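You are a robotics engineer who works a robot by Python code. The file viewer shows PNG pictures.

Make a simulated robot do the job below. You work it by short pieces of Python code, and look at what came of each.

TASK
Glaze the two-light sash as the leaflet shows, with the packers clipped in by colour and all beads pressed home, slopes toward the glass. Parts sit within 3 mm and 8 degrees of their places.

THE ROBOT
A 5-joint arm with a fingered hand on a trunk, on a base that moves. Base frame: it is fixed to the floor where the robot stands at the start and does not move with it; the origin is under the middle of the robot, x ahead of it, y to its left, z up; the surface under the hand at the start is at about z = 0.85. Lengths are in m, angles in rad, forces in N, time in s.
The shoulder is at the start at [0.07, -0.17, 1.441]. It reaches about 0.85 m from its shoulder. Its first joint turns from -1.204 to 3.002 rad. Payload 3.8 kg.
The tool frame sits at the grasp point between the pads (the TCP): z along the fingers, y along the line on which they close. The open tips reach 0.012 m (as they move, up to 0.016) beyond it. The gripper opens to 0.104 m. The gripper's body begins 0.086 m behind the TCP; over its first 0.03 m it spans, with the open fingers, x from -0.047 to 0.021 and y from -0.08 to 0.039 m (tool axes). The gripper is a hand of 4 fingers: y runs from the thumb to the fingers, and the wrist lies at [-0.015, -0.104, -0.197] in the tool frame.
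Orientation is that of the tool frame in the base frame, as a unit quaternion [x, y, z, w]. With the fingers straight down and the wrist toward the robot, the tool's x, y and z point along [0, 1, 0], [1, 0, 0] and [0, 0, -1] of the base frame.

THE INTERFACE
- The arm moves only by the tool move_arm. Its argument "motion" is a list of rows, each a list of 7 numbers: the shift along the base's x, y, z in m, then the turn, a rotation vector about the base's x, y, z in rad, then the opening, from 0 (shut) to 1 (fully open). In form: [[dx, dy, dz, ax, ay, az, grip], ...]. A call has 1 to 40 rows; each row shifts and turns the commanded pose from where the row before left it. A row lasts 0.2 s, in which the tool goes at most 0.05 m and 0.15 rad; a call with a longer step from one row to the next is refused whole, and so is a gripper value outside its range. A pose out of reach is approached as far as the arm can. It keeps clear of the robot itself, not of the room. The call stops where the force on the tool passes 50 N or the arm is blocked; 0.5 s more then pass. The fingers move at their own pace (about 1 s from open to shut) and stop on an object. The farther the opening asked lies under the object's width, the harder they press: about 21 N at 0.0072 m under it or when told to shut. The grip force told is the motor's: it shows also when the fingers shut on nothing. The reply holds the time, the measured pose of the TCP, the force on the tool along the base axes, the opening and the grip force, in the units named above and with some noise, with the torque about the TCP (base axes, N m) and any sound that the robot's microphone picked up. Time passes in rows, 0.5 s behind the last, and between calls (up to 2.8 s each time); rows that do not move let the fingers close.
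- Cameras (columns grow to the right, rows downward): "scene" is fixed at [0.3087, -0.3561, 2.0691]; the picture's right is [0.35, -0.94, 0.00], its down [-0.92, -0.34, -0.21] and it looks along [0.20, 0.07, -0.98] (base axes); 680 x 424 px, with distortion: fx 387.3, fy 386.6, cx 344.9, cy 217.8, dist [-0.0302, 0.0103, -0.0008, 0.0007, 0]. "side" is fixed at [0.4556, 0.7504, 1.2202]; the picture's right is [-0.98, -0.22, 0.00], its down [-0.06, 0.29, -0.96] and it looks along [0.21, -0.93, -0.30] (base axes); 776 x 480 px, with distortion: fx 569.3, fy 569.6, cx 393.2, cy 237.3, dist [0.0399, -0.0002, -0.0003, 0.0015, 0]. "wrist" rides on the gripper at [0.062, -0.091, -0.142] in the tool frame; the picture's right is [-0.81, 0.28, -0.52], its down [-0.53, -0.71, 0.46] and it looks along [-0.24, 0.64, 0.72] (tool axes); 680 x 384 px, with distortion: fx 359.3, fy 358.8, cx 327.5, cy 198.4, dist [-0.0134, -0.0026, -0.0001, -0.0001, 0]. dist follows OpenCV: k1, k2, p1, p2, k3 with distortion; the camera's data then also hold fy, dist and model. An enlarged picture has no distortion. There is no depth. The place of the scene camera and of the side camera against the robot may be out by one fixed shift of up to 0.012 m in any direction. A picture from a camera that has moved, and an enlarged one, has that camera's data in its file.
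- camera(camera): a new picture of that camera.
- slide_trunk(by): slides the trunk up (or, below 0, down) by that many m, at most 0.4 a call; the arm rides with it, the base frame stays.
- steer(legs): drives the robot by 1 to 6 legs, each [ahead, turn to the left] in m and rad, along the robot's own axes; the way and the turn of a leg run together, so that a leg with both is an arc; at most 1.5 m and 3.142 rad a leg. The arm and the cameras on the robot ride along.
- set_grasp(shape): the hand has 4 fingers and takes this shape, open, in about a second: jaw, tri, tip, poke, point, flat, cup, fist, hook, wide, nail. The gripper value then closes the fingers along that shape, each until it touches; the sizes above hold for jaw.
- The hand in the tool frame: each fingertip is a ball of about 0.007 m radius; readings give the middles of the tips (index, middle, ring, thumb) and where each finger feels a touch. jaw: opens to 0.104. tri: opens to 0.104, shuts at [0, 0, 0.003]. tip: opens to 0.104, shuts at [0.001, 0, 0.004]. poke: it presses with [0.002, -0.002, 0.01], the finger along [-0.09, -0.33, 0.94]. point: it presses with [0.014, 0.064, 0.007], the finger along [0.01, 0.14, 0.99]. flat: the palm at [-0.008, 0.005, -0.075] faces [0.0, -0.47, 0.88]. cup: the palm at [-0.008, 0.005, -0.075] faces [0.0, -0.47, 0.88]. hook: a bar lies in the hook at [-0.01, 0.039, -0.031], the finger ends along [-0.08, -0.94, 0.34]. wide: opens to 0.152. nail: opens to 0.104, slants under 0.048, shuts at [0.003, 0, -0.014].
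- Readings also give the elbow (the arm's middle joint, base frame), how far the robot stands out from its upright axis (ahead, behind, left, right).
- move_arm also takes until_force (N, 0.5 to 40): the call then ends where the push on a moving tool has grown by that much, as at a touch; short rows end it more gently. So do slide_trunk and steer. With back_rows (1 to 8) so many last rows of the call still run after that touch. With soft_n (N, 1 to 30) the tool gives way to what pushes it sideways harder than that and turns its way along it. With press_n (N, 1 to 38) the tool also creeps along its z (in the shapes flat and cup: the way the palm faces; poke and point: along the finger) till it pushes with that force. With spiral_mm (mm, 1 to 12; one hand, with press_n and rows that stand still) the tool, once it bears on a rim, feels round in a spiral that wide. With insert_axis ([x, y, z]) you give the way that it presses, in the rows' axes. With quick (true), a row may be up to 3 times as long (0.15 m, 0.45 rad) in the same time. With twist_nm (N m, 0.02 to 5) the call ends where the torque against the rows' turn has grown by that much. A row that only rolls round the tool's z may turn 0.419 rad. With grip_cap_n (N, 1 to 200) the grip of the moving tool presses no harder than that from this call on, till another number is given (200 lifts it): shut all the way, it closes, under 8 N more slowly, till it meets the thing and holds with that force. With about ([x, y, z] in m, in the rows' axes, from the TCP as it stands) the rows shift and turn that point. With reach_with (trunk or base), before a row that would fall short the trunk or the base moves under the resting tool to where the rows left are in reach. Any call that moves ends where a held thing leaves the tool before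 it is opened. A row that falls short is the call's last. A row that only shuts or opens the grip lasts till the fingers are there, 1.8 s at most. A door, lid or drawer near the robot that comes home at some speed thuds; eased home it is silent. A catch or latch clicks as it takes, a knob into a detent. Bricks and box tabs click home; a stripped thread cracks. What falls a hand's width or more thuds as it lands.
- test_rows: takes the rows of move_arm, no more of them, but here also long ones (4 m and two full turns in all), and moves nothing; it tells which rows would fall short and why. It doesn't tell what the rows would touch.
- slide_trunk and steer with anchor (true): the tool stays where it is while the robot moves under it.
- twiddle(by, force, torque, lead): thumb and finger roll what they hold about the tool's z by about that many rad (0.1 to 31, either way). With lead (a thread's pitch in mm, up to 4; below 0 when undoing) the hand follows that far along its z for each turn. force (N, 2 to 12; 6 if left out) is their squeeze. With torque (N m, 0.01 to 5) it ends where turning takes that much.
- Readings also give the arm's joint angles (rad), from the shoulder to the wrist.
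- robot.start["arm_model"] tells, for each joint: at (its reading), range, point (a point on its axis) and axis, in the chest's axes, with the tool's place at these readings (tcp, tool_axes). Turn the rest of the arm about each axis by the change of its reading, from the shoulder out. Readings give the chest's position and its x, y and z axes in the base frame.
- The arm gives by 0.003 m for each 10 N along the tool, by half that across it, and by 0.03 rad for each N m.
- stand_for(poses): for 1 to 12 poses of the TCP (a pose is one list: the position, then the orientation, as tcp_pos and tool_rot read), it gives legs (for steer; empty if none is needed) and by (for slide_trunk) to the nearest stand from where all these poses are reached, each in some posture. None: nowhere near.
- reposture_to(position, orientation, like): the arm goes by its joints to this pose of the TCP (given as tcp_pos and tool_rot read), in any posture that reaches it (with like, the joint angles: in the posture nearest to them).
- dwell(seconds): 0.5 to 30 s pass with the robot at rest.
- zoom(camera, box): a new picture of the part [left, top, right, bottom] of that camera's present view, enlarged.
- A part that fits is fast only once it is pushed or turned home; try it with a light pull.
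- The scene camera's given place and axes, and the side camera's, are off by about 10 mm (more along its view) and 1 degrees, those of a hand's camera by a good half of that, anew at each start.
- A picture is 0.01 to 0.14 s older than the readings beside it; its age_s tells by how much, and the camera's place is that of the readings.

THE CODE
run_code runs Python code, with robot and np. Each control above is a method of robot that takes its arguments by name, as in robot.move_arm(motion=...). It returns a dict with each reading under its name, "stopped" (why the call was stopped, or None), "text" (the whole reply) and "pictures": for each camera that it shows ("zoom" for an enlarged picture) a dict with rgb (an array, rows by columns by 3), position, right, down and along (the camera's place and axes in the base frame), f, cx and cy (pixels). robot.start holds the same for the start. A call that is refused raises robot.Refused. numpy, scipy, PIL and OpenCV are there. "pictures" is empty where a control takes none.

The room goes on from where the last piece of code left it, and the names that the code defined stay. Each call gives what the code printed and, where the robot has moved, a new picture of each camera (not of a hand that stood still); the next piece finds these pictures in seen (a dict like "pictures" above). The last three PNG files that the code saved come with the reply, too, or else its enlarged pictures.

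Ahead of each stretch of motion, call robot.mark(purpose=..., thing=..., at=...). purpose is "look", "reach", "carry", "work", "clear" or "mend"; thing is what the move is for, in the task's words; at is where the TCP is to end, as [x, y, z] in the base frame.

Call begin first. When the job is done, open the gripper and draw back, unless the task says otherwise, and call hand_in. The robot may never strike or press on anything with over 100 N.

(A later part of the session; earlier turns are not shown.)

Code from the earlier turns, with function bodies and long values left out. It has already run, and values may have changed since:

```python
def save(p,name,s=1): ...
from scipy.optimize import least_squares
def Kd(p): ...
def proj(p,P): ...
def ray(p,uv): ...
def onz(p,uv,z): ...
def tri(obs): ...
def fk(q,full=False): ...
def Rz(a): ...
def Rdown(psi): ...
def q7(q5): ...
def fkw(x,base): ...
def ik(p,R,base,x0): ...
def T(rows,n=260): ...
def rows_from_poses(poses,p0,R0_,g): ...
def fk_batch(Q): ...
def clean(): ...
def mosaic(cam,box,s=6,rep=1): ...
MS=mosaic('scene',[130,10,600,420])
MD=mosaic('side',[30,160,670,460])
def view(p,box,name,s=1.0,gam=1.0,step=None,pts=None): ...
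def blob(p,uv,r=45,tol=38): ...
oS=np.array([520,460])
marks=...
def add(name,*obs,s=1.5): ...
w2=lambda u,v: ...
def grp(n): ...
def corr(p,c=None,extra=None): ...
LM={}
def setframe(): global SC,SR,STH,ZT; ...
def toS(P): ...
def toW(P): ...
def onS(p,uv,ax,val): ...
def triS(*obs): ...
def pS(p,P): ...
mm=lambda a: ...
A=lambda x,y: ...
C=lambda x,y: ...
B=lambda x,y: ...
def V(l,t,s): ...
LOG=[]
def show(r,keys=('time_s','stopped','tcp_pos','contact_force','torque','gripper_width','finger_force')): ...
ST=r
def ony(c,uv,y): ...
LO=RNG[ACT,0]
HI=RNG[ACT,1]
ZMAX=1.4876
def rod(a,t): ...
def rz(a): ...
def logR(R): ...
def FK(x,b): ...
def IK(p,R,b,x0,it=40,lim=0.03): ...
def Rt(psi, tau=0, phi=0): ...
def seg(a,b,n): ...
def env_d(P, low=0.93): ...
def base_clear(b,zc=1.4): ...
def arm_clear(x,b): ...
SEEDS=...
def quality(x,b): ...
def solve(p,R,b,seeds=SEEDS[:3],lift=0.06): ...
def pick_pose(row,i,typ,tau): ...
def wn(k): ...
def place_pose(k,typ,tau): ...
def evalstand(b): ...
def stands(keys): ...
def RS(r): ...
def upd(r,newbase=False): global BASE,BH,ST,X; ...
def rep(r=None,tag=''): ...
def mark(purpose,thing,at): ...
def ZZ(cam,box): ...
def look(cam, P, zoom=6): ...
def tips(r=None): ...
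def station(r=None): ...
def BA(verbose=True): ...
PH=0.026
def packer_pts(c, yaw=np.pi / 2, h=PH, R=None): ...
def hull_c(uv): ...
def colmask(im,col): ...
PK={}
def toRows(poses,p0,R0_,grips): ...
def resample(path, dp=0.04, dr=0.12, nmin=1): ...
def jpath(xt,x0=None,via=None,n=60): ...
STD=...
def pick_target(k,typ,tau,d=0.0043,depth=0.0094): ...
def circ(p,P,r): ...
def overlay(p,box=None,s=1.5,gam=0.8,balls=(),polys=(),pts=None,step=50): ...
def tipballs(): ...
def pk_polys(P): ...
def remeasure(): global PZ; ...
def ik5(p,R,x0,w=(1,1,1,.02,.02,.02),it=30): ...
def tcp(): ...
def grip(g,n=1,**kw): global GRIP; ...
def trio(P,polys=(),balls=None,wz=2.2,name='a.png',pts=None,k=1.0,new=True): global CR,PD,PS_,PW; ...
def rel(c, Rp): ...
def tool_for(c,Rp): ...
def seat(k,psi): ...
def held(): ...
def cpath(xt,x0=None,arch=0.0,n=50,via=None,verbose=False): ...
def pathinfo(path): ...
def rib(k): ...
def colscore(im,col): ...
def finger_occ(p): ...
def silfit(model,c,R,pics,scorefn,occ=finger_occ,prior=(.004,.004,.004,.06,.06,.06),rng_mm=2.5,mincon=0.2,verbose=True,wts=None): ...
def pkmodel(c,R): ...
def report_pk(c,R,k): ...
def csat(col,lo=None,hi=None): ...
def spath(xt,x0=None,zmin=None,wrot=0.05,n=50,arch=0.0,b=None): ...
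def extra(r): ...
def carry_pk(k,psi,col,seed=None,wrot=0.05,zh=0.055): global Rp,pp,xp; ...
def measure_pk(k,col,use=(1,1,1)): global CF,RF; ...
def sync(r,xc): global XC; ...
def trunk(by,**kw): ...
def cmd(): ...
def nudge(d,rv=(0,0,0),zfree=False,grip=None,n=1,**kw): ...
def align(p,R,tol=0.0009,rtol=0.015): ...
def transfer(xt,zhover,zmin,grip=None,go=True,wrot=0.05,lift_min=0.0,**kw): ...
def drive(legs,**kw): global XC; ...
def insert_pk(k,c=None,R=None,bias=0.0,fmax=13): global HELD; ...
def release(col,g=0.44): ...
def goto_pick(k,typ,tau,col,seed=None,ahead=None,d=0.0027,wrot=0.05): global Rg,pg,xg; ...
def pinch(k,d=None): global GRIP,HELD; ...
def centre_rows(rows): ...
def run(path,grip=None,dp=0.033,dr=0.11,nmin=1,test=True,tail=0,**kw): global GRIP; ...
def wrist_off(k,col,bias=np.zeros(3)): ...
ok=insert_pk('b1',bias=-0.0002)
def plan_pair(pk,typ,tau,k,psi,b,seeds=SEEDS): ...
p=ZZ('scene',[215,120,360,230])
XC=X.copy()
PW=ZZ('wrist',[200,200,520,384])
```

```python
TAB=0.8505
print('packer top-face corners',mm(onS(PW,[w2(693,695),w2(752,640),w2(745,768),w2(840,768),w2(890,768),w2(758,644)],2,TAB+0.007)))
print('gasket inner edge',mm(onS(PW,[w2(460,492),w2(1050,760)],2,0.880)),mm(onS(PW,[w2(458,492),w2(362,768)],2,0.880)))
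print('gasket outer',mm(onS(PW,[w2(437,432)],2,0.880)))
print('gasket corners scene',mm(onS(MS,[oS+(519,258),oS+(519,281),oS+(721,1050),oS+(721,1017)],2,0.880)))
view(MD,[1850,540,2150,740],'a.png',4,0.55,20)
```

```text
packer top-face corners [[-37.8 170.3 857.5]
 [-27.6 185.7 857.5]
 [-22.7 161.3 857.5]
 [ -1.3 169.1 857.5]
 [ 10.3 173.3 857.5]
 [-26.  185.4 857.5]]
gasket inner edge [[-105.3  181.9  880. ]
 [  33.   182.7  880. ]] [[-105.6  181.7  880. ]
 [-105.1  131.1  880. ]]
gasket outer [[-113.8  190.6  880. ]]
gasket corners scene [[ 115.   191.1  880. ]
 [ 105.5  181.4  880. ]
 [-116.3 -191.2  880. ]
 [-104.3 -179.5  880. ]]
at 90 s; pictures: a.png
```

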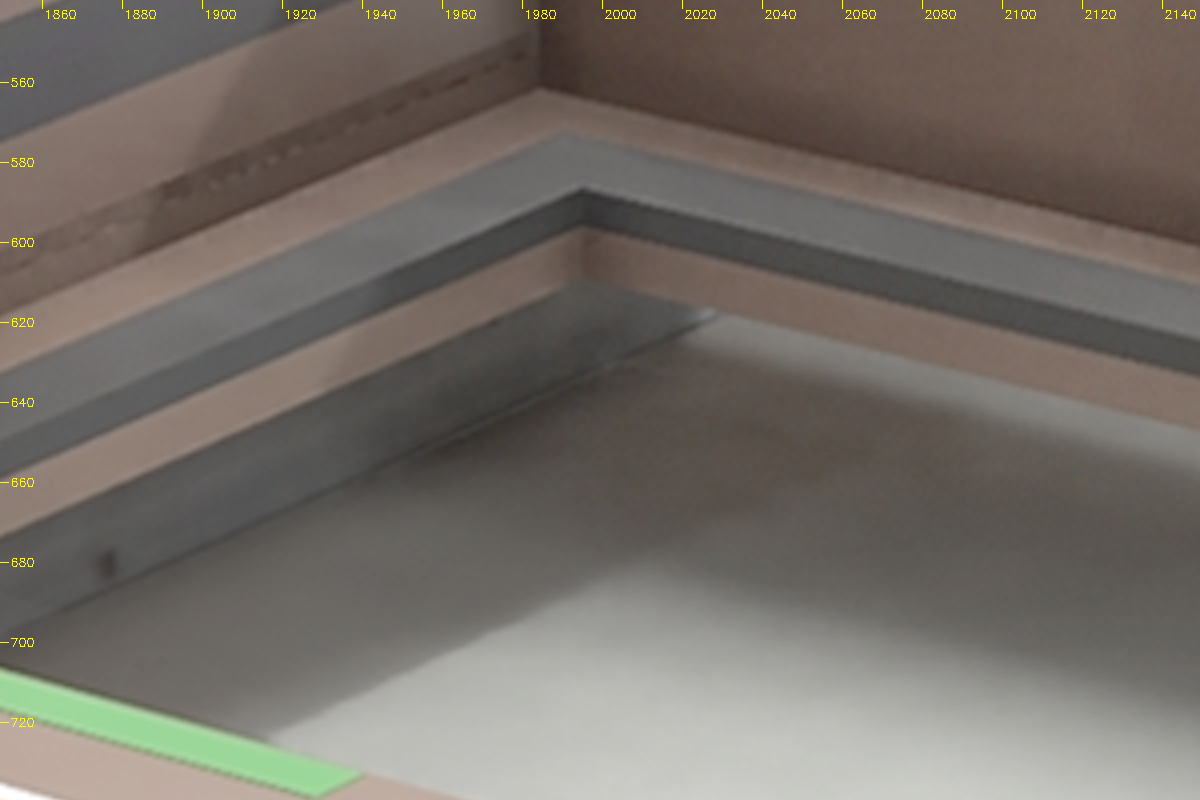

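```python
def hand_spheres(w,shape='tip'):
    a=w/2; S_=[]
    def cap(p,q,r,r2=None,n=3):
        for t in np.linspace(0,1,n): S_.append([*(np.array(p)*(1-t)+np.array(q)*t),r*(1-t)+(r2 or r)*t])
    yi=a+.007; k=(0.052-a)/0.052
    def finger(x):
        tip=[x,yi,.0045]; dip=[x,yi-.007+.026*k*(1-.25*k),-.009+.003*k*k]; pip=[x+.002,.042-.012*k*k,-.031]; cap(tip,dip,.007,.0078,2); cap(dip,pip,.0078,.009); cap(pip,[x+.006,.025,-.076],.009,.009,4)
    if shape=='tip':
        finger(.0004); cap([-.012,.036,-.027],[-.011,.008,-.024],.008,.007); cap([-.029,.032,-.036],[-.027,.008,-.033],.008,.007); cap([-.029,.032,-.036],[-.034,.025,-.076],.009)
    else:
        for x in(.006,-.011,-.028): finger(x)
    yt=-a-.008; cap([.0004,yt,.0035],[.001,yt+.002-.022*k*(1-.2*k),-.016],.008,.0098,2); cap([.001,yt+.002-.022*k*(1-.2*k),-.016],[.004,-.046+.008*k,-.053],.0098,.012); cap([.004,-.046+.008*k,-.053],[.007,-.038,-.09],.014,.016)
    for x in(-.034,-.012,.008): cap([x,.022,-.082],[x*.9,-.055,-.125],.013,.016,4)
    cap([-.015,-.072,-.145],[-.015,-.104,-.197],.034,.04); S_.append([.068,-.098,-.15,.021]); S_.append([.04,-.08,-.143,.01])
    return np.array(S_)
def box(u0,u1,v0,v1,z0,z1): return np.array([[u0,v0,z0],[u1,v1,z1]])
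ZS=0.9182
BOX={'near':box(-.165,-.1293,-.2405,.2405,.85,ZS),'far':box(.1293,.165,-.2405,.2405,.85,ZS),'left':box(-.165,.165,.2044,.2405,.87,ZS),'right':box(-.165,.165,-.2405,-.2043,.87,ZS),'mull':box(-.13,.13,-.0148,.015,.87,ZS),
'lipN':box(-.13,-.105,-.21,.21,.85,.8787),'lipF':box(.105,.13,-.21,.21,.85,.8787),'lipL':box(-.13,.13,.181,.21,.87,.8787),'lipM':box(-.13,.13,-.039,.039,.87,.8787),'lipR':box(-.13,.13,-.21,-.18,.87,.8787),
'rack':box(.193,.281,-.175,.175,.85,.898),'stand':box(.297,.5,-.226,.226,.85,.919),'table':box(-.216,.522,-.7,.68,.8,TAB)}
def clear(p,R,w,shape='tip',skip=(),extra_=None,n0=0):
    Sx=hand_spheres(w,shape)[n0:]; P=Sx[:,:3]@R.T+p; out={}
    for k,b in {**BOX,**(extra_ or {})}.items():
        if k in skip: continue
        d=np.linalg.norm(np.maximum(np.maximum(b[0]-P,P-b[1]),0),axis=1)-Sx[:,3]; out[k]=(round(float(d.min())*1000,1),int(d.argmin())+n0)
    return sorted(out.items(),key=lambda t:t[1][0])[:3]
def ikroll(p,psi,x0,off=np.zeros(3),phi=0,b=None):
    # exact point and pinch line, lean free, trunk fixed
    b=BASE if b is None else b; y=Rt(psi,0,phi)[:,1]
    def f(q):
        pp,RR,_,_=FK(np.r_[q,x0[5]],b); return np.r_[pp+RR@off-p,0.2*(RR[:,1]-y)]
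    s=least_squares(f,np.clip(x0[:5],LO+.021,HI-.021),bounds=(LO+.02,HI-.02)); x=np.r_[s.x,x0[5]]; R=FK(x,b)[1]
    return x,np.linalg.norm(s.fun),np.degrees(np.arctan2(-R[2,0]*-1,-R[2,2]))
TM=np.array([0.0004,0,0.004])
p0=np.array([-0.011,0.165,TAB+0.0143])
for tau in(-15,-22):
    R=Rt(180,tau); x0,e=IK(p0-R@TM,R,BASE,SEEDS[2]); print(tau,x0,e,clear(p0-R@TM,R,0.007))
    for p1,ps in(((-0.05,0.10),150),((-0.05,0.10),130),((-0.04,0.11),120),((-0.03,0.11),150)):
        x=x0;o=[]
        for t in np.linspace(0,1,5):
            x,e,ta=ikroll(p0+(np.r_[p1,p0[2]]-p0)*t,180+(ps-180)*t,x,TM); o.append((round(ta),round(e,4),clear(*FK(x,BASE)[:2],0.007,skip=('table',))[0][1][0]))
        print('  ',p1,ps,o)
print('pick')
for p1 in((-0.05,0.10),(-0.04,0.11)):
  for ps in(90,105,120,149):
    for al in(40,45):
        R=Rt(ps,al); p=np.r_[p1,TAB+0.007]-R@TM; s=solve(p,R,BASE,lift=0.1); print(p1,ps,al,None if s is None else (s[0].round(2),round(s[1][1],1)),clear(p,R,0.054,skip=('table',)),clear(p,R,0.054,n0=2)[0])
print('rack')
for k in('N1','F1'):
  for ta in(45,50):
    R=Rt(90,-ta); p=PK[k]+[-.004,0,-.0096]-R@TM; s=solve(p,R,BASE,lift=0.04); print(k,ta,None if s is None else (s[0].round(2),round(s[1][1],1)),clear(p,R,0.046))
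```

```text
-15 [-0.9886  1.9661  1.6198  0.6615  0.5039  1.2502] 2.3384700585551087e-11 [('table', (6.8, 18)), ('lipL', (8.8, 18)), ('left', (12.4, 15))]
   (-0.05, 0.1) 150 [(-15, np.float64(0.0), 8.8), (-1, np.float64(0.0), 12.9), (8, np.float64(0.0), 13.5), (15, np.float64(0.0), 14.9), (21, np.float64(0.0), 22.4)]
   (-0.05, 0.1) 130 [(-15, np.float64(0.0), 8.8), (1, np.float64(0.0), 9.5), (10, np.float64(0.0), 11.2), (19, np.float64(0.0), 10.3), (28, np.float64(0.0), 19.8)]
   (-0.04, 0.11) 120 [(-15, np.float64(0.0), 8.8), (0, np.float64(0.0), 6.8), (10, np.float64(0.0), 7.2), (20, np.float64(0.0), 5.9), (30, np.float64(0.0), 12.4)]
   (-0.03, 0.11) 150 [(-15, np.float64(0.0), 8.8), (-2, np.float64(0.0), 12.0), (6, np.float64(0.0), 13.6), (13, np.float64(0.0), 12.2), (19, np.float64(0.0), 15.6)]
-22 [-0.955   1.8661  1.6639  0.5872  0.3738  1.2562] 1.1080732534842167e-11 [('table', (6.8, 18)), ('lipL', (8.9, 18)), ('left', (18.1, 15))]
   (-0.05, 0.1) 150 [(-22, np.float64(0.0), 8.9), (-4, np.float64(0.0), 16.1), (6, np.float64(0.0), 15.4), (13, np.float64(0.0), 16.7), (19, np.float64(0.0), 23.7)]
   (-0.05, 0.1) 130 [(-22, np.float64(0.0), 8.9), (-2, np.float64(0.0), 12.6), (8, np.float64(0.0), 12.8), (17, np.float64(0.0), 11.8), (26, np.float64(0.0), 20.6)]
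   (-0.04, 0.11) 120 [(-22, np.float64(0.0), 8.9), (-3, np.float64(0.0), 9.2), (8, np.float64(0.0), 9.0), (18, np.float64(0.0), 7.4), (28, np.float64(0.0), 13.2)]
   (-0.03, 0.11) 150 [(-22, np.float64(0.0), 8.9), (-5, np.float64(0.0), 14.6), (4, np.float64(0.0), 15.4), (11, np.float64(0.0), 14.0), (17, np.float64(0.0), 17.0)]
pick
(-0.05, 0.1) 90 40 (array([-0.89,  1.41,  1.71,  0.41,  1.85,  1.28]), np.float64(0.7)) [('lipM', (8.6, 19)), ('mull', (11.4, 38)), ('lipL', (33.3, 4))] ('table', (-0.6, 18))
(-0.05, 0.1) 90 45 None [('mull', (2.2, 38)), ('lipM', (8.6, 19)), ('far', (31.7, 39))] ('table', (-0.6, 18))
(-0.05, 0.1) 105 40 (array([-0.92,  1.59,  1.65,  0.63,  1.82,  1.25]), np.float64(0.8)) [('lipM', (13.3, 19)), ('mull', (27.4, 38)), ('lipL', (28.4, 16))] ('table', (-0.6, 18))
(-0.05, 0.1) 105 45 None [('lipM', (13.6, 19)), ('far', (21.5, 39)), ('mull', (22.7, 38))] ('table', (-0.6, 18))
(-0.05, 0.1) 120 40 (array([-0.95,  1.76,  1.58,  0.85,  1.76,  1.22]), np.float64(0.9)) [('lipL', (16.2, 16)), ('lipM', (20.5, 19)), ('lipN', (30.7, 0))] ('table', (-0.6, 18))
(-0.05, 0.1) 120 45 None [('lipL', (11.7, 26)), ('far', (18.4, 39)), ('lipM', (21.2, 19))] ('table', (-0.6, 18))
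(-0.05, 0.1) 149 40 (array([-1.01,  2.08,  1.47,  1.2 ,  1.57,  1.16]), np.float64(1.4)) [('lipL', (4.0, 16)), ('left', (10.1, 26)), ('lipN', (18.7, 0))] ('table', (-0.6, 18))
(-0.05, 0.1) 149 45 None [('lipL', (1.6, 16)), ('left', (7.1, 26)), ('lipN', (18.7, 0))] ('table', (-0.6, 18))
(-0.04, 0.11) 90 40 (array([-0.88,  1.43,  1.68,  0.44,  1.88,  1.27]), np.float64(0.7)) [('mull', (15.2, 38)), ('lipM', (18.6, 19)), ('lipL', (23.5, 4))] ('table', (-0.6, 18))
(-0.04, 0.11) 90 45 None [('mull', (6.9, 38)), ('lipM', (18.6, 19)), ('lipL', (23.2, 4))] ('table', (-0.6, 18))
(-0.04, 0.11) 105 40 (array([-0.9 ,  1.61,  1.61,  0.67,  1.84,  1.24]), np.float64(0.8)) [('lipL', (18.5, 16)), ('lipM', (23.3, 19)), ('far', (29.9, 38))] ('table', (-0.6, 18))
(-0.04, 0.11) 105 45 None [('far', (17.1, 38)), ('lipL', (17.7, 16)), ('lipM', (23.6, 19))] ('table', (-0.6, 18))
(-0.04, 0.11) 120 40 (array([-0.93,  1.78,  1.54,  0.89,  1.79,  1.2 ]), np.float64(1.0)) [('lipL', (6.4, 16)), ('left', (21.5, 26)), ('far', (25.2, 38))] ('table', (-0.6, 18))
(-0.04, 0.11) 120 45 None [('lipL', (4.8, 16)), ('far', (13.0, 38)), ('left', (19.8, 26))] ('table', (-0.6, 18))
(-0.04, 0.11) 149 40 (array([-0.99,  2.09,  1.42,  1.26,  1.59,  1.15]), np.float64(1.6)) [('lipL', (-4.2, 16)), ('left', (0.1, 26)), ('lipN', (28.7, 0))] ('lipL', (-4.2, 16))
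(-0.04, 0.11) 149 45 None [('lipL', (-8.4, 16)), ('left', (-2.9, 26)), ('far', (20.6, 39))] ('lipL', (-8.4, 16))
rack
N1 45 None [('rack', (2.2, 18)), ('far', (12.3, 21)), ('mull', (31.3, 41))]
N1 50 None [('rack', (2.1, 18)), ('far', (8.9, 21)), ('mull', (18.0, 41))]
F1 45 None [('rack', (2.2, 18)), ('mull', (31.3, 41)), ('stand', (34.3, 18))]
F1 50 None [('rack', (2.1, 18)), ('mull', (18.0, 41)), ('far', (29.9, 24))]
at 90 s; pictures: none, as the robot has not moved
```

```python
def allsol(p,R,b,n=12):
    out=[]; rg=np.random.default_rng(1)
    for s in SEEDS+[np.r_[rg.uniform(LO,HI),1.3] for _ in range(n)]:
        x,e=IK(np.array(p),R,b,s,40,0.05)
        if e<1e-4 and not any(np.abs(x-o).max()<.02 for o in out): out.append(x)
    return out
for vb in(-0.23,-0.30,-0.38):
  b=(BASE[0],vb,np.pi/2)
  for k in('N1','F1','N4'):
    for ta in(40,50):
        R=Rt(90,-ta); p=PK[k]+[-.004,0,-.0096]-R@TM; print(vb,k,ta,[(x.round(2).tolist(),round(quality(x,b)[1],1)) for x in allsol(p,R,b,4) if x[5]<1.5 and x[5]>1.0])
```

```text
-0.23 N1 40 []
-0.23 N1 50 []
-0.23 F1 40 []
-0.23 F1 50 []
-0.23 N4 40 []
-0.23 N4 50 []
-0.3 N1 40 []
-0.3 N1 50 []
-0.3 F1 40 [([-0.66, 1.36, 1.53, -0.51, 0.86, 1.33], np.float64(2.0))]
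-0.3 F1 50 []
-0.3 N4 40 []
-0.3 N4 50 []
-0.38 N1 40 [([-1.05, 1.97, 1.62, -0.64, 1.57, 1.27], np.float64(0.3)), ([0.1, 0.65, 0.9, -0.33, -0.08, 1.47], np.float64(2.3))]
-0.38 N1 50 [([-1.1, 2.03, 1.69, -0.87, 1.55, 1.26], np.float64(1.3)), ([-0.17, 0.99, 1.6, -0.85, 0.18, 1.3], np.float64(0.8))]
-0.38 F1 40 [([-1.0, 1.91, 1.48, -0.49, 1.5, 1.26], np.float64(0.4))]
-0.38 F1 50 [([-0.99, 1.91, 1.58, -0.72, 1.39, 1.24], np.float64(0.4)), ([-0.09, 0.93, 1.35, -0.65, 0.09, 1.33], np.float64(1.0))]
-0.38 N4 40 []
-0.38 N4 50 []
at 90 s; pictures: none, as the robot has not moved
```

```python
def good(p,R,b,seeds,lift=0.05,smax=2.2):
    for s in seeds:
        x,e=IK(np.array(p),R,b,s,30,0.08)
        if e<1e-4 and 1.1<x[5]<ZMAX-lift and x[2]>0.4 and quality(x,b)[1]<smax and x[1]>0.5: return x
sd=[np.array([-0.99,1.91,1.58,-0.72,1.39,1.24]),SEEDS[0],SEEDS[2]]
spots={'rack':[(0.237,v,0.898) for v in(0.07,0.105,0.14)],'far':[(0.147,v,ZS) for v in(0,0.07,0.14,0.2)],'left':[(u,0.222,ZS) for u in(-0.08,0,0.08)],'pane':[(u,0.32,0.90) for u in(-0.1,0.0,0.14)],'mull':[(u,0,ZS) for u in(-0.06,0,0.06)]}
for nm,L in spots.items():
  for s in L:
    o=[]
    for ps in(45,60,75,90,105,120,150,180):
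        p=np.array(s)+[0,0,0.0164]; R=Rt(ps,-50); x=good(p-R@TM,R,BASE,sd)
        if x is None: continue
        R2=Rt(ps,10); x2=good(p-R2@TM,R2,BASE,sd)
        o.append((ps,x.round(2).tolist(),None if x2 is None else round(float(x2[5]),2)))
    print(nm,s,o)
```

```text
rack (0.237, 0.07, 0.898) [(45, [-0.27, 1.05, 1.67, -1.54, 0.71, 1.3], 1.39), (60, [-0.53, 1.19, 1.75, -1.29, 0.84, 1.32], 1.38), (150, [-0.65, 1.15, 0.91, 0.9, -0.1, 1.37], None), (180, [-0.78, 1.46, 0.68, 1.55, -0.14, 1.23], None)]
rack (0.237, 0.105, 0.898) [(45, [-0.11, 1.03, 1.66, -1.61, 0.57, 1.27], 1.37), (60, [-0.35, 1.11, 1.71, -1.33, 0.65, 1.3], 1.36), (75, [-0.82, 1.52, 1.79, -1.07, 1.13, 1.3], 1.33), (150, [-0.64, 1.21, 0.97, 0.83, -0.04, 1.35], None)]
rack (0.237, 0.14, 0.898) [(60, [-0.17, 1.06, 1.68, -1.38, 0.49, 1.27], 1.33), (75, [-0.43, 1.2, 1.72, -1.08, 0.63, 1.29], 1.31), (120, [-0.38, 0.93, 1.08, 0.2, -0.06, 1.43], None), (150, [-0.62, 1.27, 1.03, 0.77, 0.03, 1.33], None)]
far (0.147, 0, 0.9182) [(45, [-0.58, 1.1, 2.07, -1.79, 0.99, 1.32], None), (60, [-0.94, 1.41, 2.16, -1.59, 1.29, 1.32], None), (180, [-0.95, 1.25, 1.02, 1.24, -0.41, 1.38], None)]
far (0.147, 0.07, 0.9182) [(45, [-0.25, 1.04, 2.04, -1.92, 0.69, 1.26], None), (60, [-0.51, 1.18, 2.1, -1.65, 0.81, 1.29], None), (180, [-0.87, 1.34, 1.08, 1.15, -0.29, 1.35], None)]
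far (0.147, 0.14, 0.9182) [(60, [-0.11, 1.04, 2.04, -1.77, 0.43, 1.23], 1.38), (75, [-0.4, 1.18, 2.06, -1.43, 0.59, 1.27], 1.38), (150, [-0.66, 1.14, 1.31, 0.5, -0.11, 1.4], 1.24), (180, [-0.78, 1.46, 1.12, 1.1, -0.14, 1.31], None)]
far (0.147, 0.2, 0.9182) [(150, [-0.62, 1.29, 1.4, 0.39, 0.05, 1.34], None), (180, [-0.69, 1.58, 1.14, 1.08, 0.01, 1.25], None)]
left (-0.08, 0.222, 0.9182) [(150, [-0.59, 1.42, 2.29, -0.5, 0.19, 1.24], None), (180, [-0.69, 1.59, 1.96, 0.25, 0.02, 1.26], None)]
left (0, 0.222, 0.9182) [(120, [-0.57, 1.64, 2.35, -1.01, 0.69, 1.2], 1.27), (150, [-0.62, 1.28, 1.94, -0.15, 0.04, 1.31], 1.21), (180, [-0.71, 1.56, 1.68, 0.54, -0.01, 1.28], None)]
left (0.08, 0.222, 0.9182) [(105, [-0.72, 1.8, 2.16, -1.05, 1.01, 1.23], 1.28), (150, [-0.61, 1.3, 1.66, 0.14, 0.06, 1.33], None), (180, [-0.69, 1.58, 1.39, 0.82, 0.01, 1.27], None)]
pane (-0.1, 0.32, 0.9) []
pane (0.0, 0.32, 0.9) [(120, [-0.79, 2.34, 2.09, -0.84, 1.41, 1.15], None), (150, [-0.49, 1.85, 1.95, -0.15, 0.62, 1.14], None)]
pane (0.14, 0.32, 0.9) [(105, [-0.99, 2.22, 1.71, -0.72, 1.5, 1.21], None), (120, [-0.64, 1.92, 1.74, -0.42, 0.96, 1.16], None), (150, [-0.52, 1.74, 1.47, 0.32, 0.51, 1.15], None)]
mull (-0.06, 0, 0.9182) []
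mull (0, 0, 0.9182) [(180, [-1.06, 1.13, 1.55, 0.74, -0.56, 1.43], None)]
mull (0.06, 0, 0.9182) [(180, [-1.02, 1.17, 1.34, 0.94, -0.5, 1.42], None)]
at 90 s; pictures: none, as the robot has not moved
```

```python
def flat_R(psi): # packer lying flat, length along psi, ridge toward psi-90
    a=np.radians(psi); ex=np.array([np.cos(a),np.sin(a),0]); ez=np.array([np.sin(a),-np.cos(a),0]); return np.array([ex,np.cross(ez,ex),ez]).T
FR_=flat_R(149.2); FC=np.array([-0.019,0.1591,TAB+0.0035])+FR_[:,2]*PH
p0=np.array([-0.011,0.165,TAB+0.0143]); R=Rt(180,-20); xd,e=IK(p0-R@TM,R,BASE,SEEDS[2]); print(xd,e)
mark('mend','blue packer',p0)
transfer(xd,0.075,0.95,grip=0.07)
align(p0-R@TM,R); trunk(0.925-tcp()[2]); rep(); print(ST['fingertips'])
trio(np.array([-0.011,0.165,0.865]),polys=pk_polys(packer_pts(FC,R=FR_)),wz=1.8,k=1.3)
```

```text
[-0.9647  1.8955  1.6525  0.6063  0.4117  1.2547] 1.3183604436807012e-11
lift 0.0 {'zmin': 0.966, 'zmax': 1.003, 'end': [-11.0, 164.0, 966.1], 'clear': 0.172, 'tilt': 20.0, 'jump': 0.058}
   band -1.5..3.5 mm
   >> stops so far: 1, the hardest at 61 N
 t 93.5 tcp [-11.3 163.6 967.7] fk [-10.5 163.7 967.4] F [ 0.6 -0.2  0.7] w 0.0072 g 0.0 zc 1.3536  
   >> stops so far: 1, the hardest at 61 N
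 t 94.4 tcp [ -9.3 163.8 924.3] fk [-10.5 164.4 924.7] F [ 0.1 -0.2  0.5] w 0.0072 g 0.1 zc 1.3101  
[[0.0011, 0.011, 0.0044], [-0.0092, -0.0039, -0.0466], [-0.0244, -0.0069, -0.0555], [-0.0002, -0.0121, 0.0028]]
at 94 s; pictures: scene, wrist, side, a.png
```

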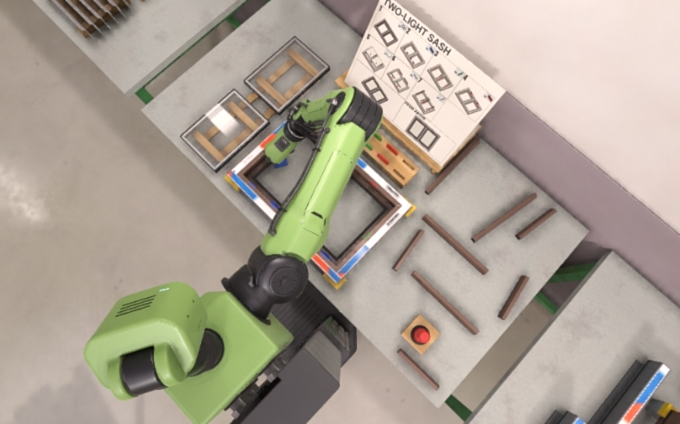

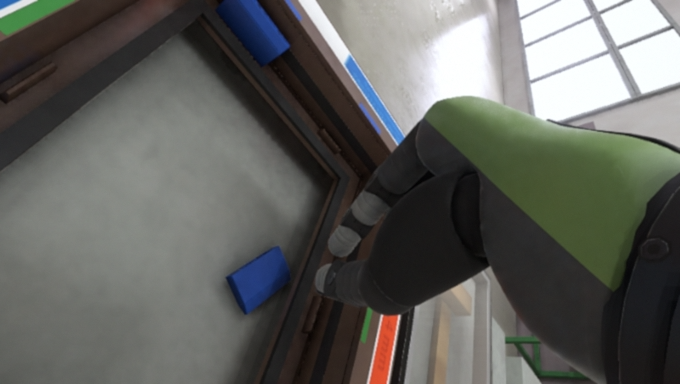

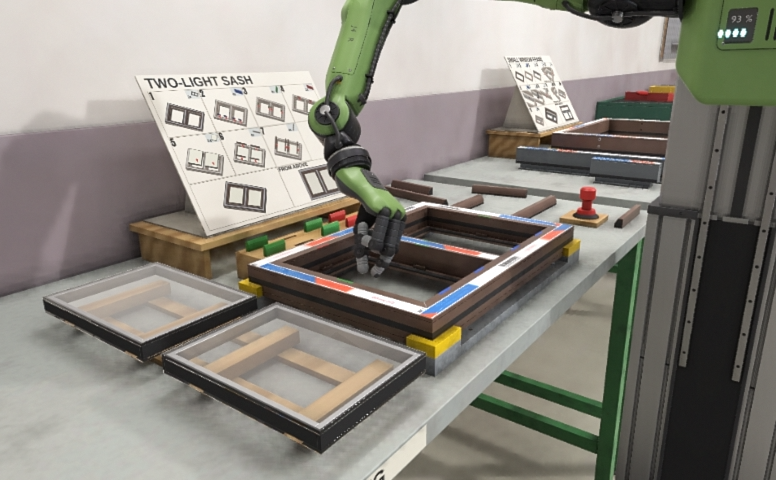

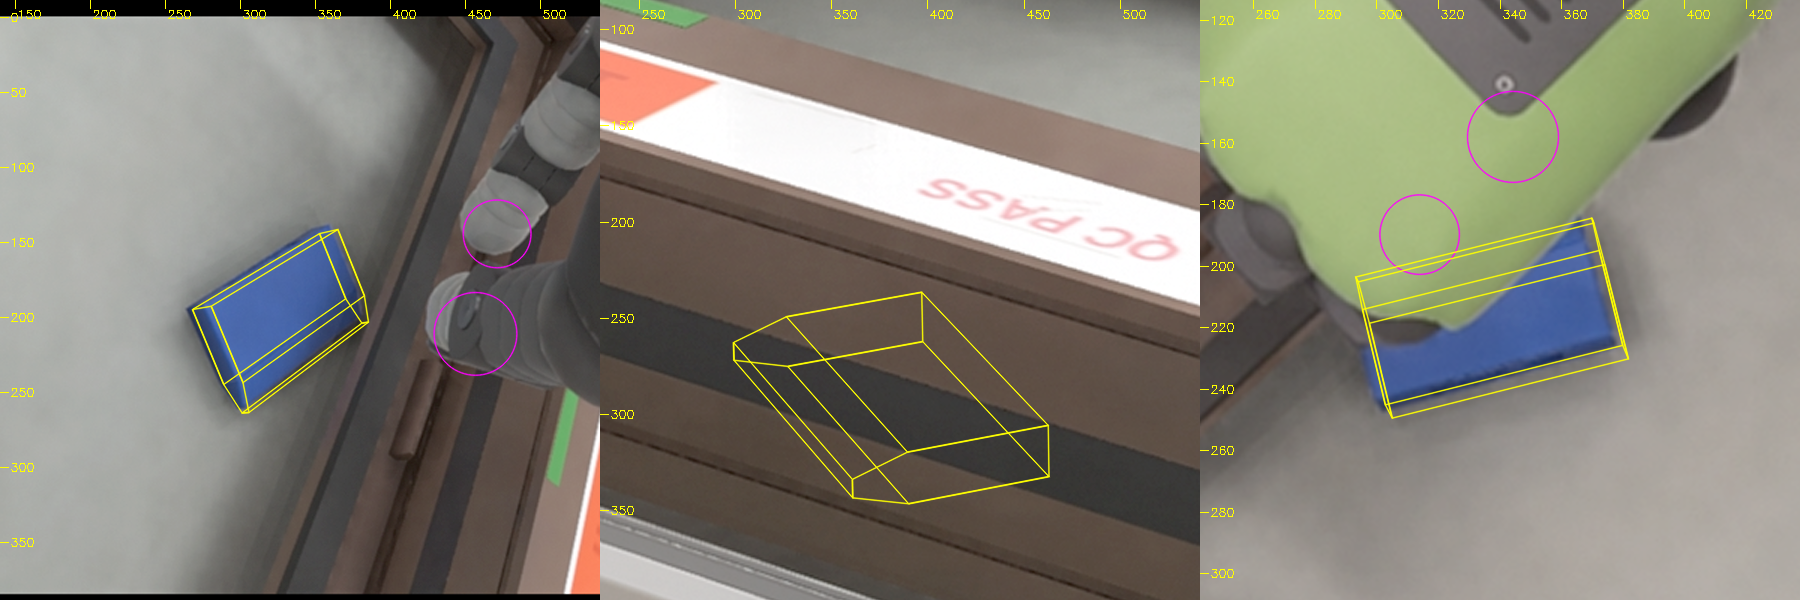

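```python
def extra(r):
    for l in r['text'].split('\n'):
        if not l.startswith(STD+('joints allow','mean force','touch','stopped','stops so far')): print('   >>',l)
trunk(0.876-tcp()[2]); rep()
trunk(-0.014,until_force=4); rep(); print(mm(tips()[[0,3]]))
```

```text
t 95.6 tcp [ -9.4 164.  875.6] fk [ -9.8 164.9 876.4] F [0.3 0.6 0.3] w 0.0072 g 0.1 zc 1.2616  
 t 96.9 tcp [-10.8 163.3 869.1] fk [-10.3 163.9 869.9] F [-0.   0.8  0.9] w 0.0073 g 0.0 zc 1.2561 the force on the tool changed by as much as was asked; the commanded pose is now the measured one {'touch': [[0.0039, 0.0117, 0.0122], None, None, None]}
[[-21.  163.6 865.1]
 [  1.3 164.4 866.5]]
at 97 s; pictures: scene, wrist, side
```

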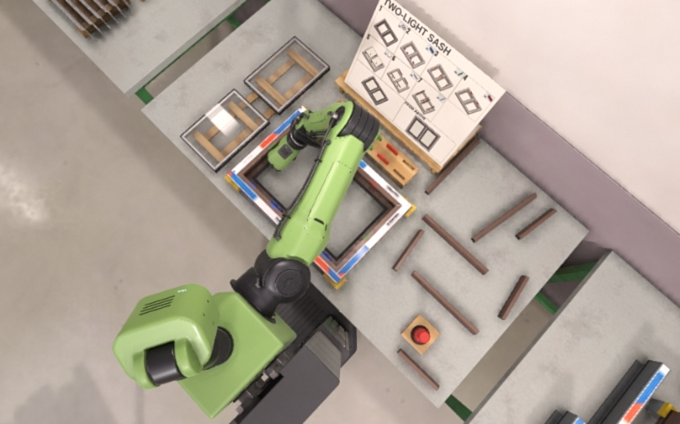

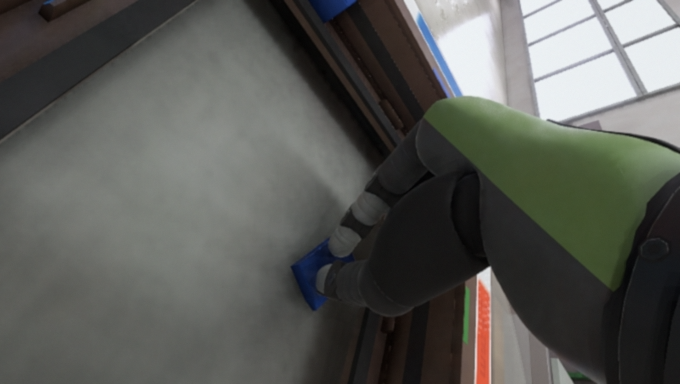

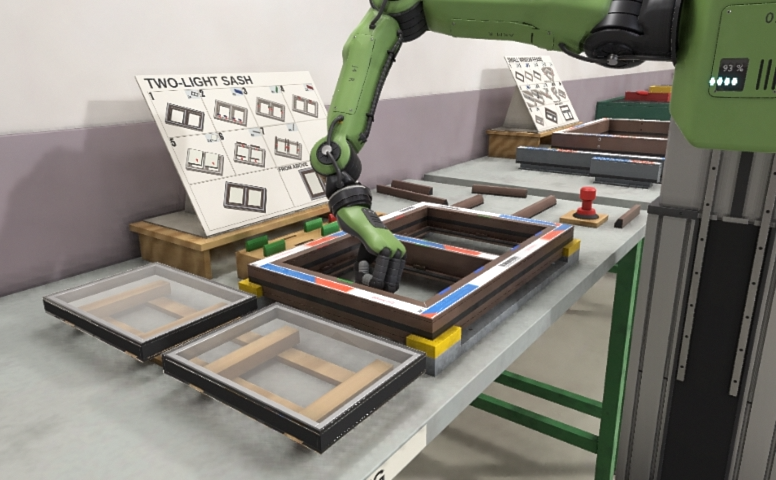

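```python
pc,Rc=cmd(); q0=pc+Rc@TM; z1=q0[2]-0.0028; p1=np.array([-0.052,0.095,z1])
path=[XC.copy()]; x=XC
for t in np.linspace(0,1,6)[1:]:
    x,e,ta=ikroll(q0+[0,0,-0.0028*t],180,x,TM,phi=3*t); path.append(x)
run(np.array(path),nmin=2); rep()
path=[XC.copy()]; x=XC; qa=np.r_[q0[:2],z1]
for t in np.linspace(0,1,30)[1:]:
    x,e,ta=ikroll(qa+(p1-qa)*t,180-40*t,x,TM,phi=3); path.append(x)
print(ta,e)
if 2<ST['contact_force'][2]<14:
    run(np.array(path),dp=0.010,dr=0.09); rep(); print(mm(tips()[[0,3]]))
```

```text
band -3.5..3.5 mm
 t 98.3 tcp [-11.8 162.7 867.6] fk [-10.6 163.6 867.8] F [ 0.7 -1.8  8.8] w 0.0058 g 0.1 zc 1.256  {'touch': [[0.0032, 0.0123, 0.0121], None, None, [0.0017, -0.0154, 0.0122]]}
21.400395494831947 1.8449628865766504e-08
   band -3.0..3.0 mm
 t 101.7 tcp [-51.9  94.7 865.3] fk [-50.8  95.5 865.8] F [ 0.2 -0.4 -0.1] w 0.008 g 0.2 zc 1.2558  
[[-61.5 100.1 862.8]
 [-43.9  86.6 862. ]]
at 102 s; pictures: scene, wrist, side
```

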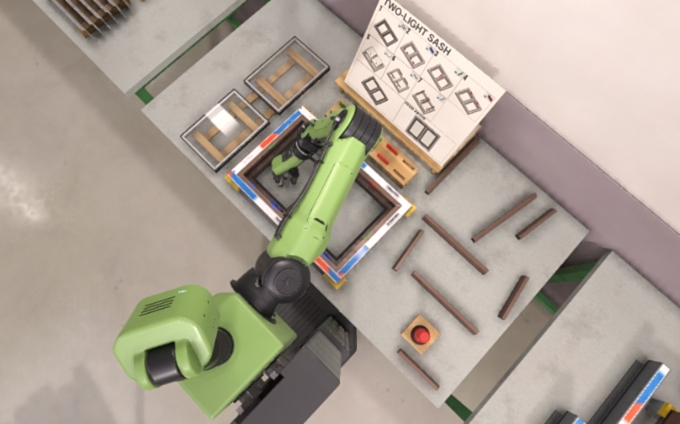

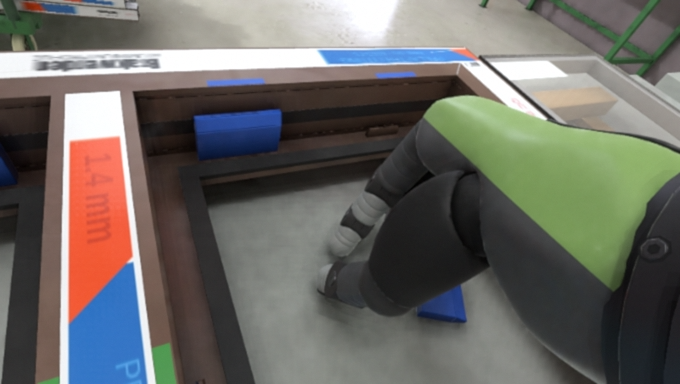

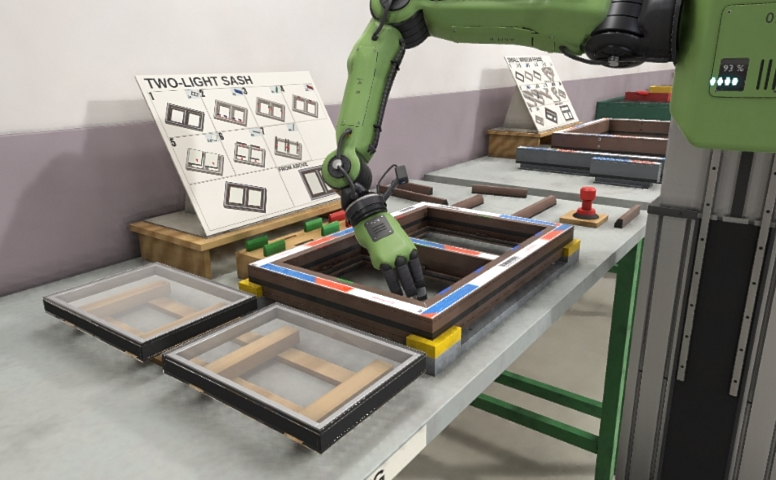

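```python
PW=ZZ('wrist',[370,255,510,335]); save(overlay(PW,s=1.5,gam=.6),'a.png')
p=look('scene',[-0.01,0.14,0.86],5); PS_=p; save(overlay(p,s=1.5,gam=.7),'b.png')
```

```text
at 102 s; pictures: a.png, b.png
```

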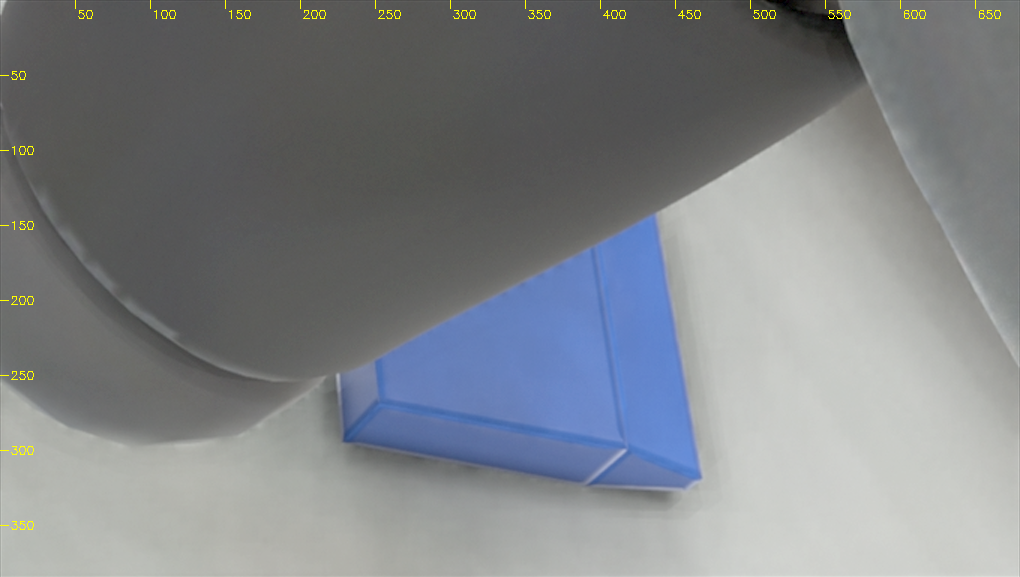

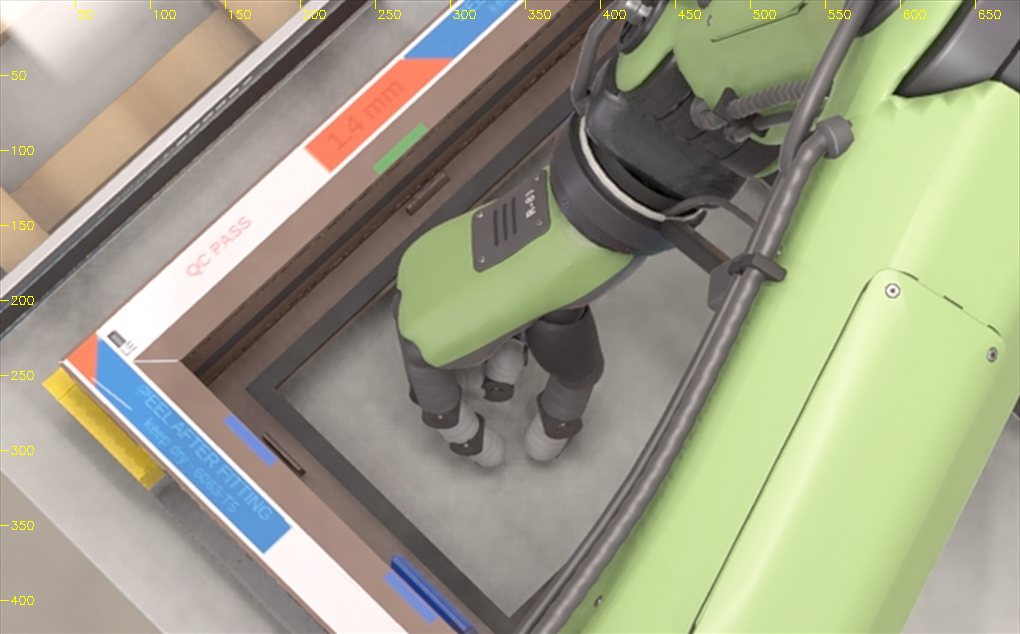

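```python
v15=V(0,0,1.5)
Pq=onS(PW,[v15(381,401),v15(377,358),v15(627,447),v15(595,247)],2,TAB+0.007); print(mm(Pq)); print(mm(onS(PW,[v15(702,479),v15(655,213)],2,TAB+0.00475)))
ex=Pq[3]-Pq[2]; psiF=np.degrees(np.arctan2(ex[1],ex[0])); FR_=flat_R(psiF)
FC=Pq[2]+FR_[:,0]*0.02185+FR_[:,2]*0.0073-[0,0,.0035]; print(psiF,mm(FC))
for al in(10,20,25,30,35,40):
    R=Rt(psiF,al); p=FC-FR_[:,2]*0.0115+[0,0,.004]-R@TM; x=good(p,R,BASE,sd,0.1,3)
    print(al,None if x is None else x.round(2),clear(p,R,0.05,skip=('table',)))
```

```text
[[-14.5 127.  857.5]
 [-17.4 128.6 857.5]
 [ -5.3 143.5 857.5]
 [-19.4 151.4 857.5]]
[[ -1.7 149.4 855.3]
 [-20.9 160.2 855.3]]
150.83793319050102 [-20.8 160.5 854. ]
10 [-0.99  2.02  1.6   0.69  1.21  1.23] [('left', (-5.5, 16)), ('lipL', (-0.3, 9)), ('lipN', (38.8, 3))]
20 [-0.98  2.08  1.49  0.94  1.37  1.19] [('left', (-9.0, 16)), ('lipL', (-4.3, 10)), ('lipN', (40.8, 3))]
25 [-0.97  2.11  1.44  1.07  1.44  1.17] [('left', (-9.8, 26)), ('lipL', (-6.5, 10)), ('lipN', (41.2, 1))]
30 [-0.94  2.13  1.39  1.2   1.53  1.14] [('left', (-13.0, 26)), ('lipL', (-9.0, 15)), ('lipN', (41.7, 1))]
35 [-0.9   2.15  1.34  1.34  1.62  1.1 ] [('left', (-13.0, 26)), ('lipL', (-9.0, 15)), ('far', (35.6, 38))]
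40 None [('left', (-14.0, 27)), ('lipL', (-8.7, 15)), ('far', (25.8, 38))]
at 102 s; pictures: none, as the robot has not moved
```

```python
for al in(-12,-8,-4,0):
  for dd in(0.0135,0.016):
    R=Rt(psiF,al); p=FC-FR_[:,2]*dd+[0,0,.004]-R@TM; x=good(p,R,BASE,sd,0.1,3)
    print(al,dd,None if x is None else x.round(2),clear(p,R,0.054,skip=('table',)))
for s in((-0.06,0,ZS),(0,0,ZS),(0.05,0,ZS),(-0.06,0.2225,ZS),(0,0.2225,ZS),(0.06,0.2225,ZS)):
    o=[]
    for al in(-6,40,45):
        R=Rt(90,al); p=np.array(s)+[0,0,.0063]-R@TM; x=good(p,R,BASE,sd,0.03,3); o.append((al,None if x is None else x.round(2).tolist(),clear(p,R,0.044,n0=2)[0]))
    print(s,o)
```

```text
-12 0.0135 [-0.95  1.79  1.84  0.21  0.81  1.27] [('lipL', (7.7, 9)), ('left', (13.3, 15)), ('lipN', (32.0, 4))]
-12 0.016 [-0.95  1.79  1.84  0.2   0.81  1.27] [('lipL', (9.1, 9)), ('left', (15.5, 15)), ('lipN', (30.9, 4))]
-8 0.0135 [-0.96  1.85  1.8   0.29  0.89  1.27] [('lipL', (6.1, 9)), ('left', (10.6, 15)), ('lipN', (33.3, 4))]
-8 0.016 [-0.96  1.84  1.8   0.28  0.89  1.27] [('lipL', (7.4, 9)), ('left', (12.7, 15)), ('lipN', (32.2, 4))]
-4 0.0135 [-0.97  1.89  1.76  0.37  0.97  1.26] [('lipL', (4.5, 9)), ('left', (7.9, 15)), ('lipN', (34.3, 3))]
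-4 0.016 [-0.98  1.89  1.76  0.36  0.96  1.26] [('lipL', (5.7, 9)), ('left', (10.1, 15)), ('lipN', (33.1, 3))]
0 0.0135 [-0.98  1.93  1.71  0.45  1.04  1.26] [('lipL', (3.0, 9)), ('left', (5.0, 16)), ('lipN', (35.1, 3))]
0 0.016 [-0.99  1.93  1.72  0.45  1.03  1.26] [('lipL', (4.0, 9)), ('left', (7.2, 16)), ('lipN', (33.9, 3))]
(-0.06, 0, 0.9182) [(-6, None, ('mull', (8.7, 18))), (40, [-1.03, 1.2, 1.67, 0.48, 1.6, 1.4], ('mull', (8.6, 18))), (45, [-1.02, 1.2, 1.63, 0.59, 1.66, 1.39], ('mull', (6.1, 14)))]
(0, 0, 0.9182) [(-6, None, ('mull', (8.7, 18))), (40, [-1.0, 1.24, 1.47, 0.68, 1.65, 1.4], ('mull', (8.6, 18))), (45, [-0.99, 1.24, 1.42, 0.79, 1.71, 1.38], ('mull', (6.1, 14)))]
(0.05, 0, 0.9182) [(-6, None, ('mull', (8.7, 18))), (40, [-0.98, 1.27, 1.29, 0.85, 1.69, 1.39], ('mull', (8.6, 18))), (45, [-0.96, 1.28, 1.24, 0.96, 1.75, 1.37], ('mull', (6.1, 14)))]
(-0.06, 0.2225, 0.9182) [(-6, [-0.99, 2.27, 2.1, -0.64, 2.21, 1.29], ('left', (5.7, 18))), (40, [-0.69, 1.74, 1.74, 0.38, 2.24, 1.22], ('left', (5.6, 18))), (45, [-0.66, 1.71, 1.7, 0.48, 2.29, 1.21], ('left', (5.6, 18)))]
(0, 0.2225, 0.9182) [(-6, [-0.97, 2.08, 1.94, -0.47, 2.02, 1.3], ('left', (5.7, 18))), (40, [-0.7, 1.73, 1.53, 0.59, 2.23, 1.22], ('left', (5.6, 18))), (45, [-0.66, 1.71, 1.49, 0.69, 2.28, 1.2], ('left', (5.6, 18)))]
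(0.06, 0.2225, 0.9182) [(-6, [-0.96, 1.96, 1.77, -0.29, 1.9, 1.31], ('left', (5.7, 18))), (40, [-0.69, 1.75, 1.3, 0.82, 2.25, 1.19], ('left', (5.6, 18))), (45, [-0.64, 1.74, 1.26, 0.92, 2.32, 1.17], ('left', (5.6, 18)))]
at 102 s; pictures: none, as the robot has not moved
```

```python
R=Rt(psiF,-6,1.0); pf=FC-FR_[:,2]*0.0135+[0,0,.0045]-R@TM; xf,e=IK(pf,R,BASE,np.array([-0.96,1.85,1.8,0.29,0.89,1.27])); print(xf,e)
mark('mend','blue packer',pf)
x0=XC.copy(); x0[5]=xf[5]+0.018; path=spath(xf,x0,0.878); print(pathinfo(path),min(clear(*FK(x,BASE)[:2],0.054,skip=('table',))[0][1][0] for x in path))
trunk(x0[5]-XC[5]); run(spath(xf,XC,0.878),grip=0.53); align(pf,R); rep()
trio(FC-FR_[:,2]*0.013,polys=pk_polys(packer_pts(FC,R=FR_)),wz=1.8,k=1.3)
```

```text
[-0.9597  1.8538  1.7704  0.3449  0.9213  1.2648] 2.3187533232963444e-08
{'zmin': 0.881, 'zmax': 0.893, 'end': [-27.3, 148.6, 880.5], 'clear': 0.081, 'tilt': 21.5, 'jump': 0.009} 8.8
   band -3.0..2.5 mm
 t 104.2 tcp [-27.1 149.5 880.8] fk [-27.5 148.6 880.9] F [-0.1 -0.5 -0.7] w 0.054 g 0.1 zc 1.2831
at 104 s; pictures: scene, wrist, side, a.png
```

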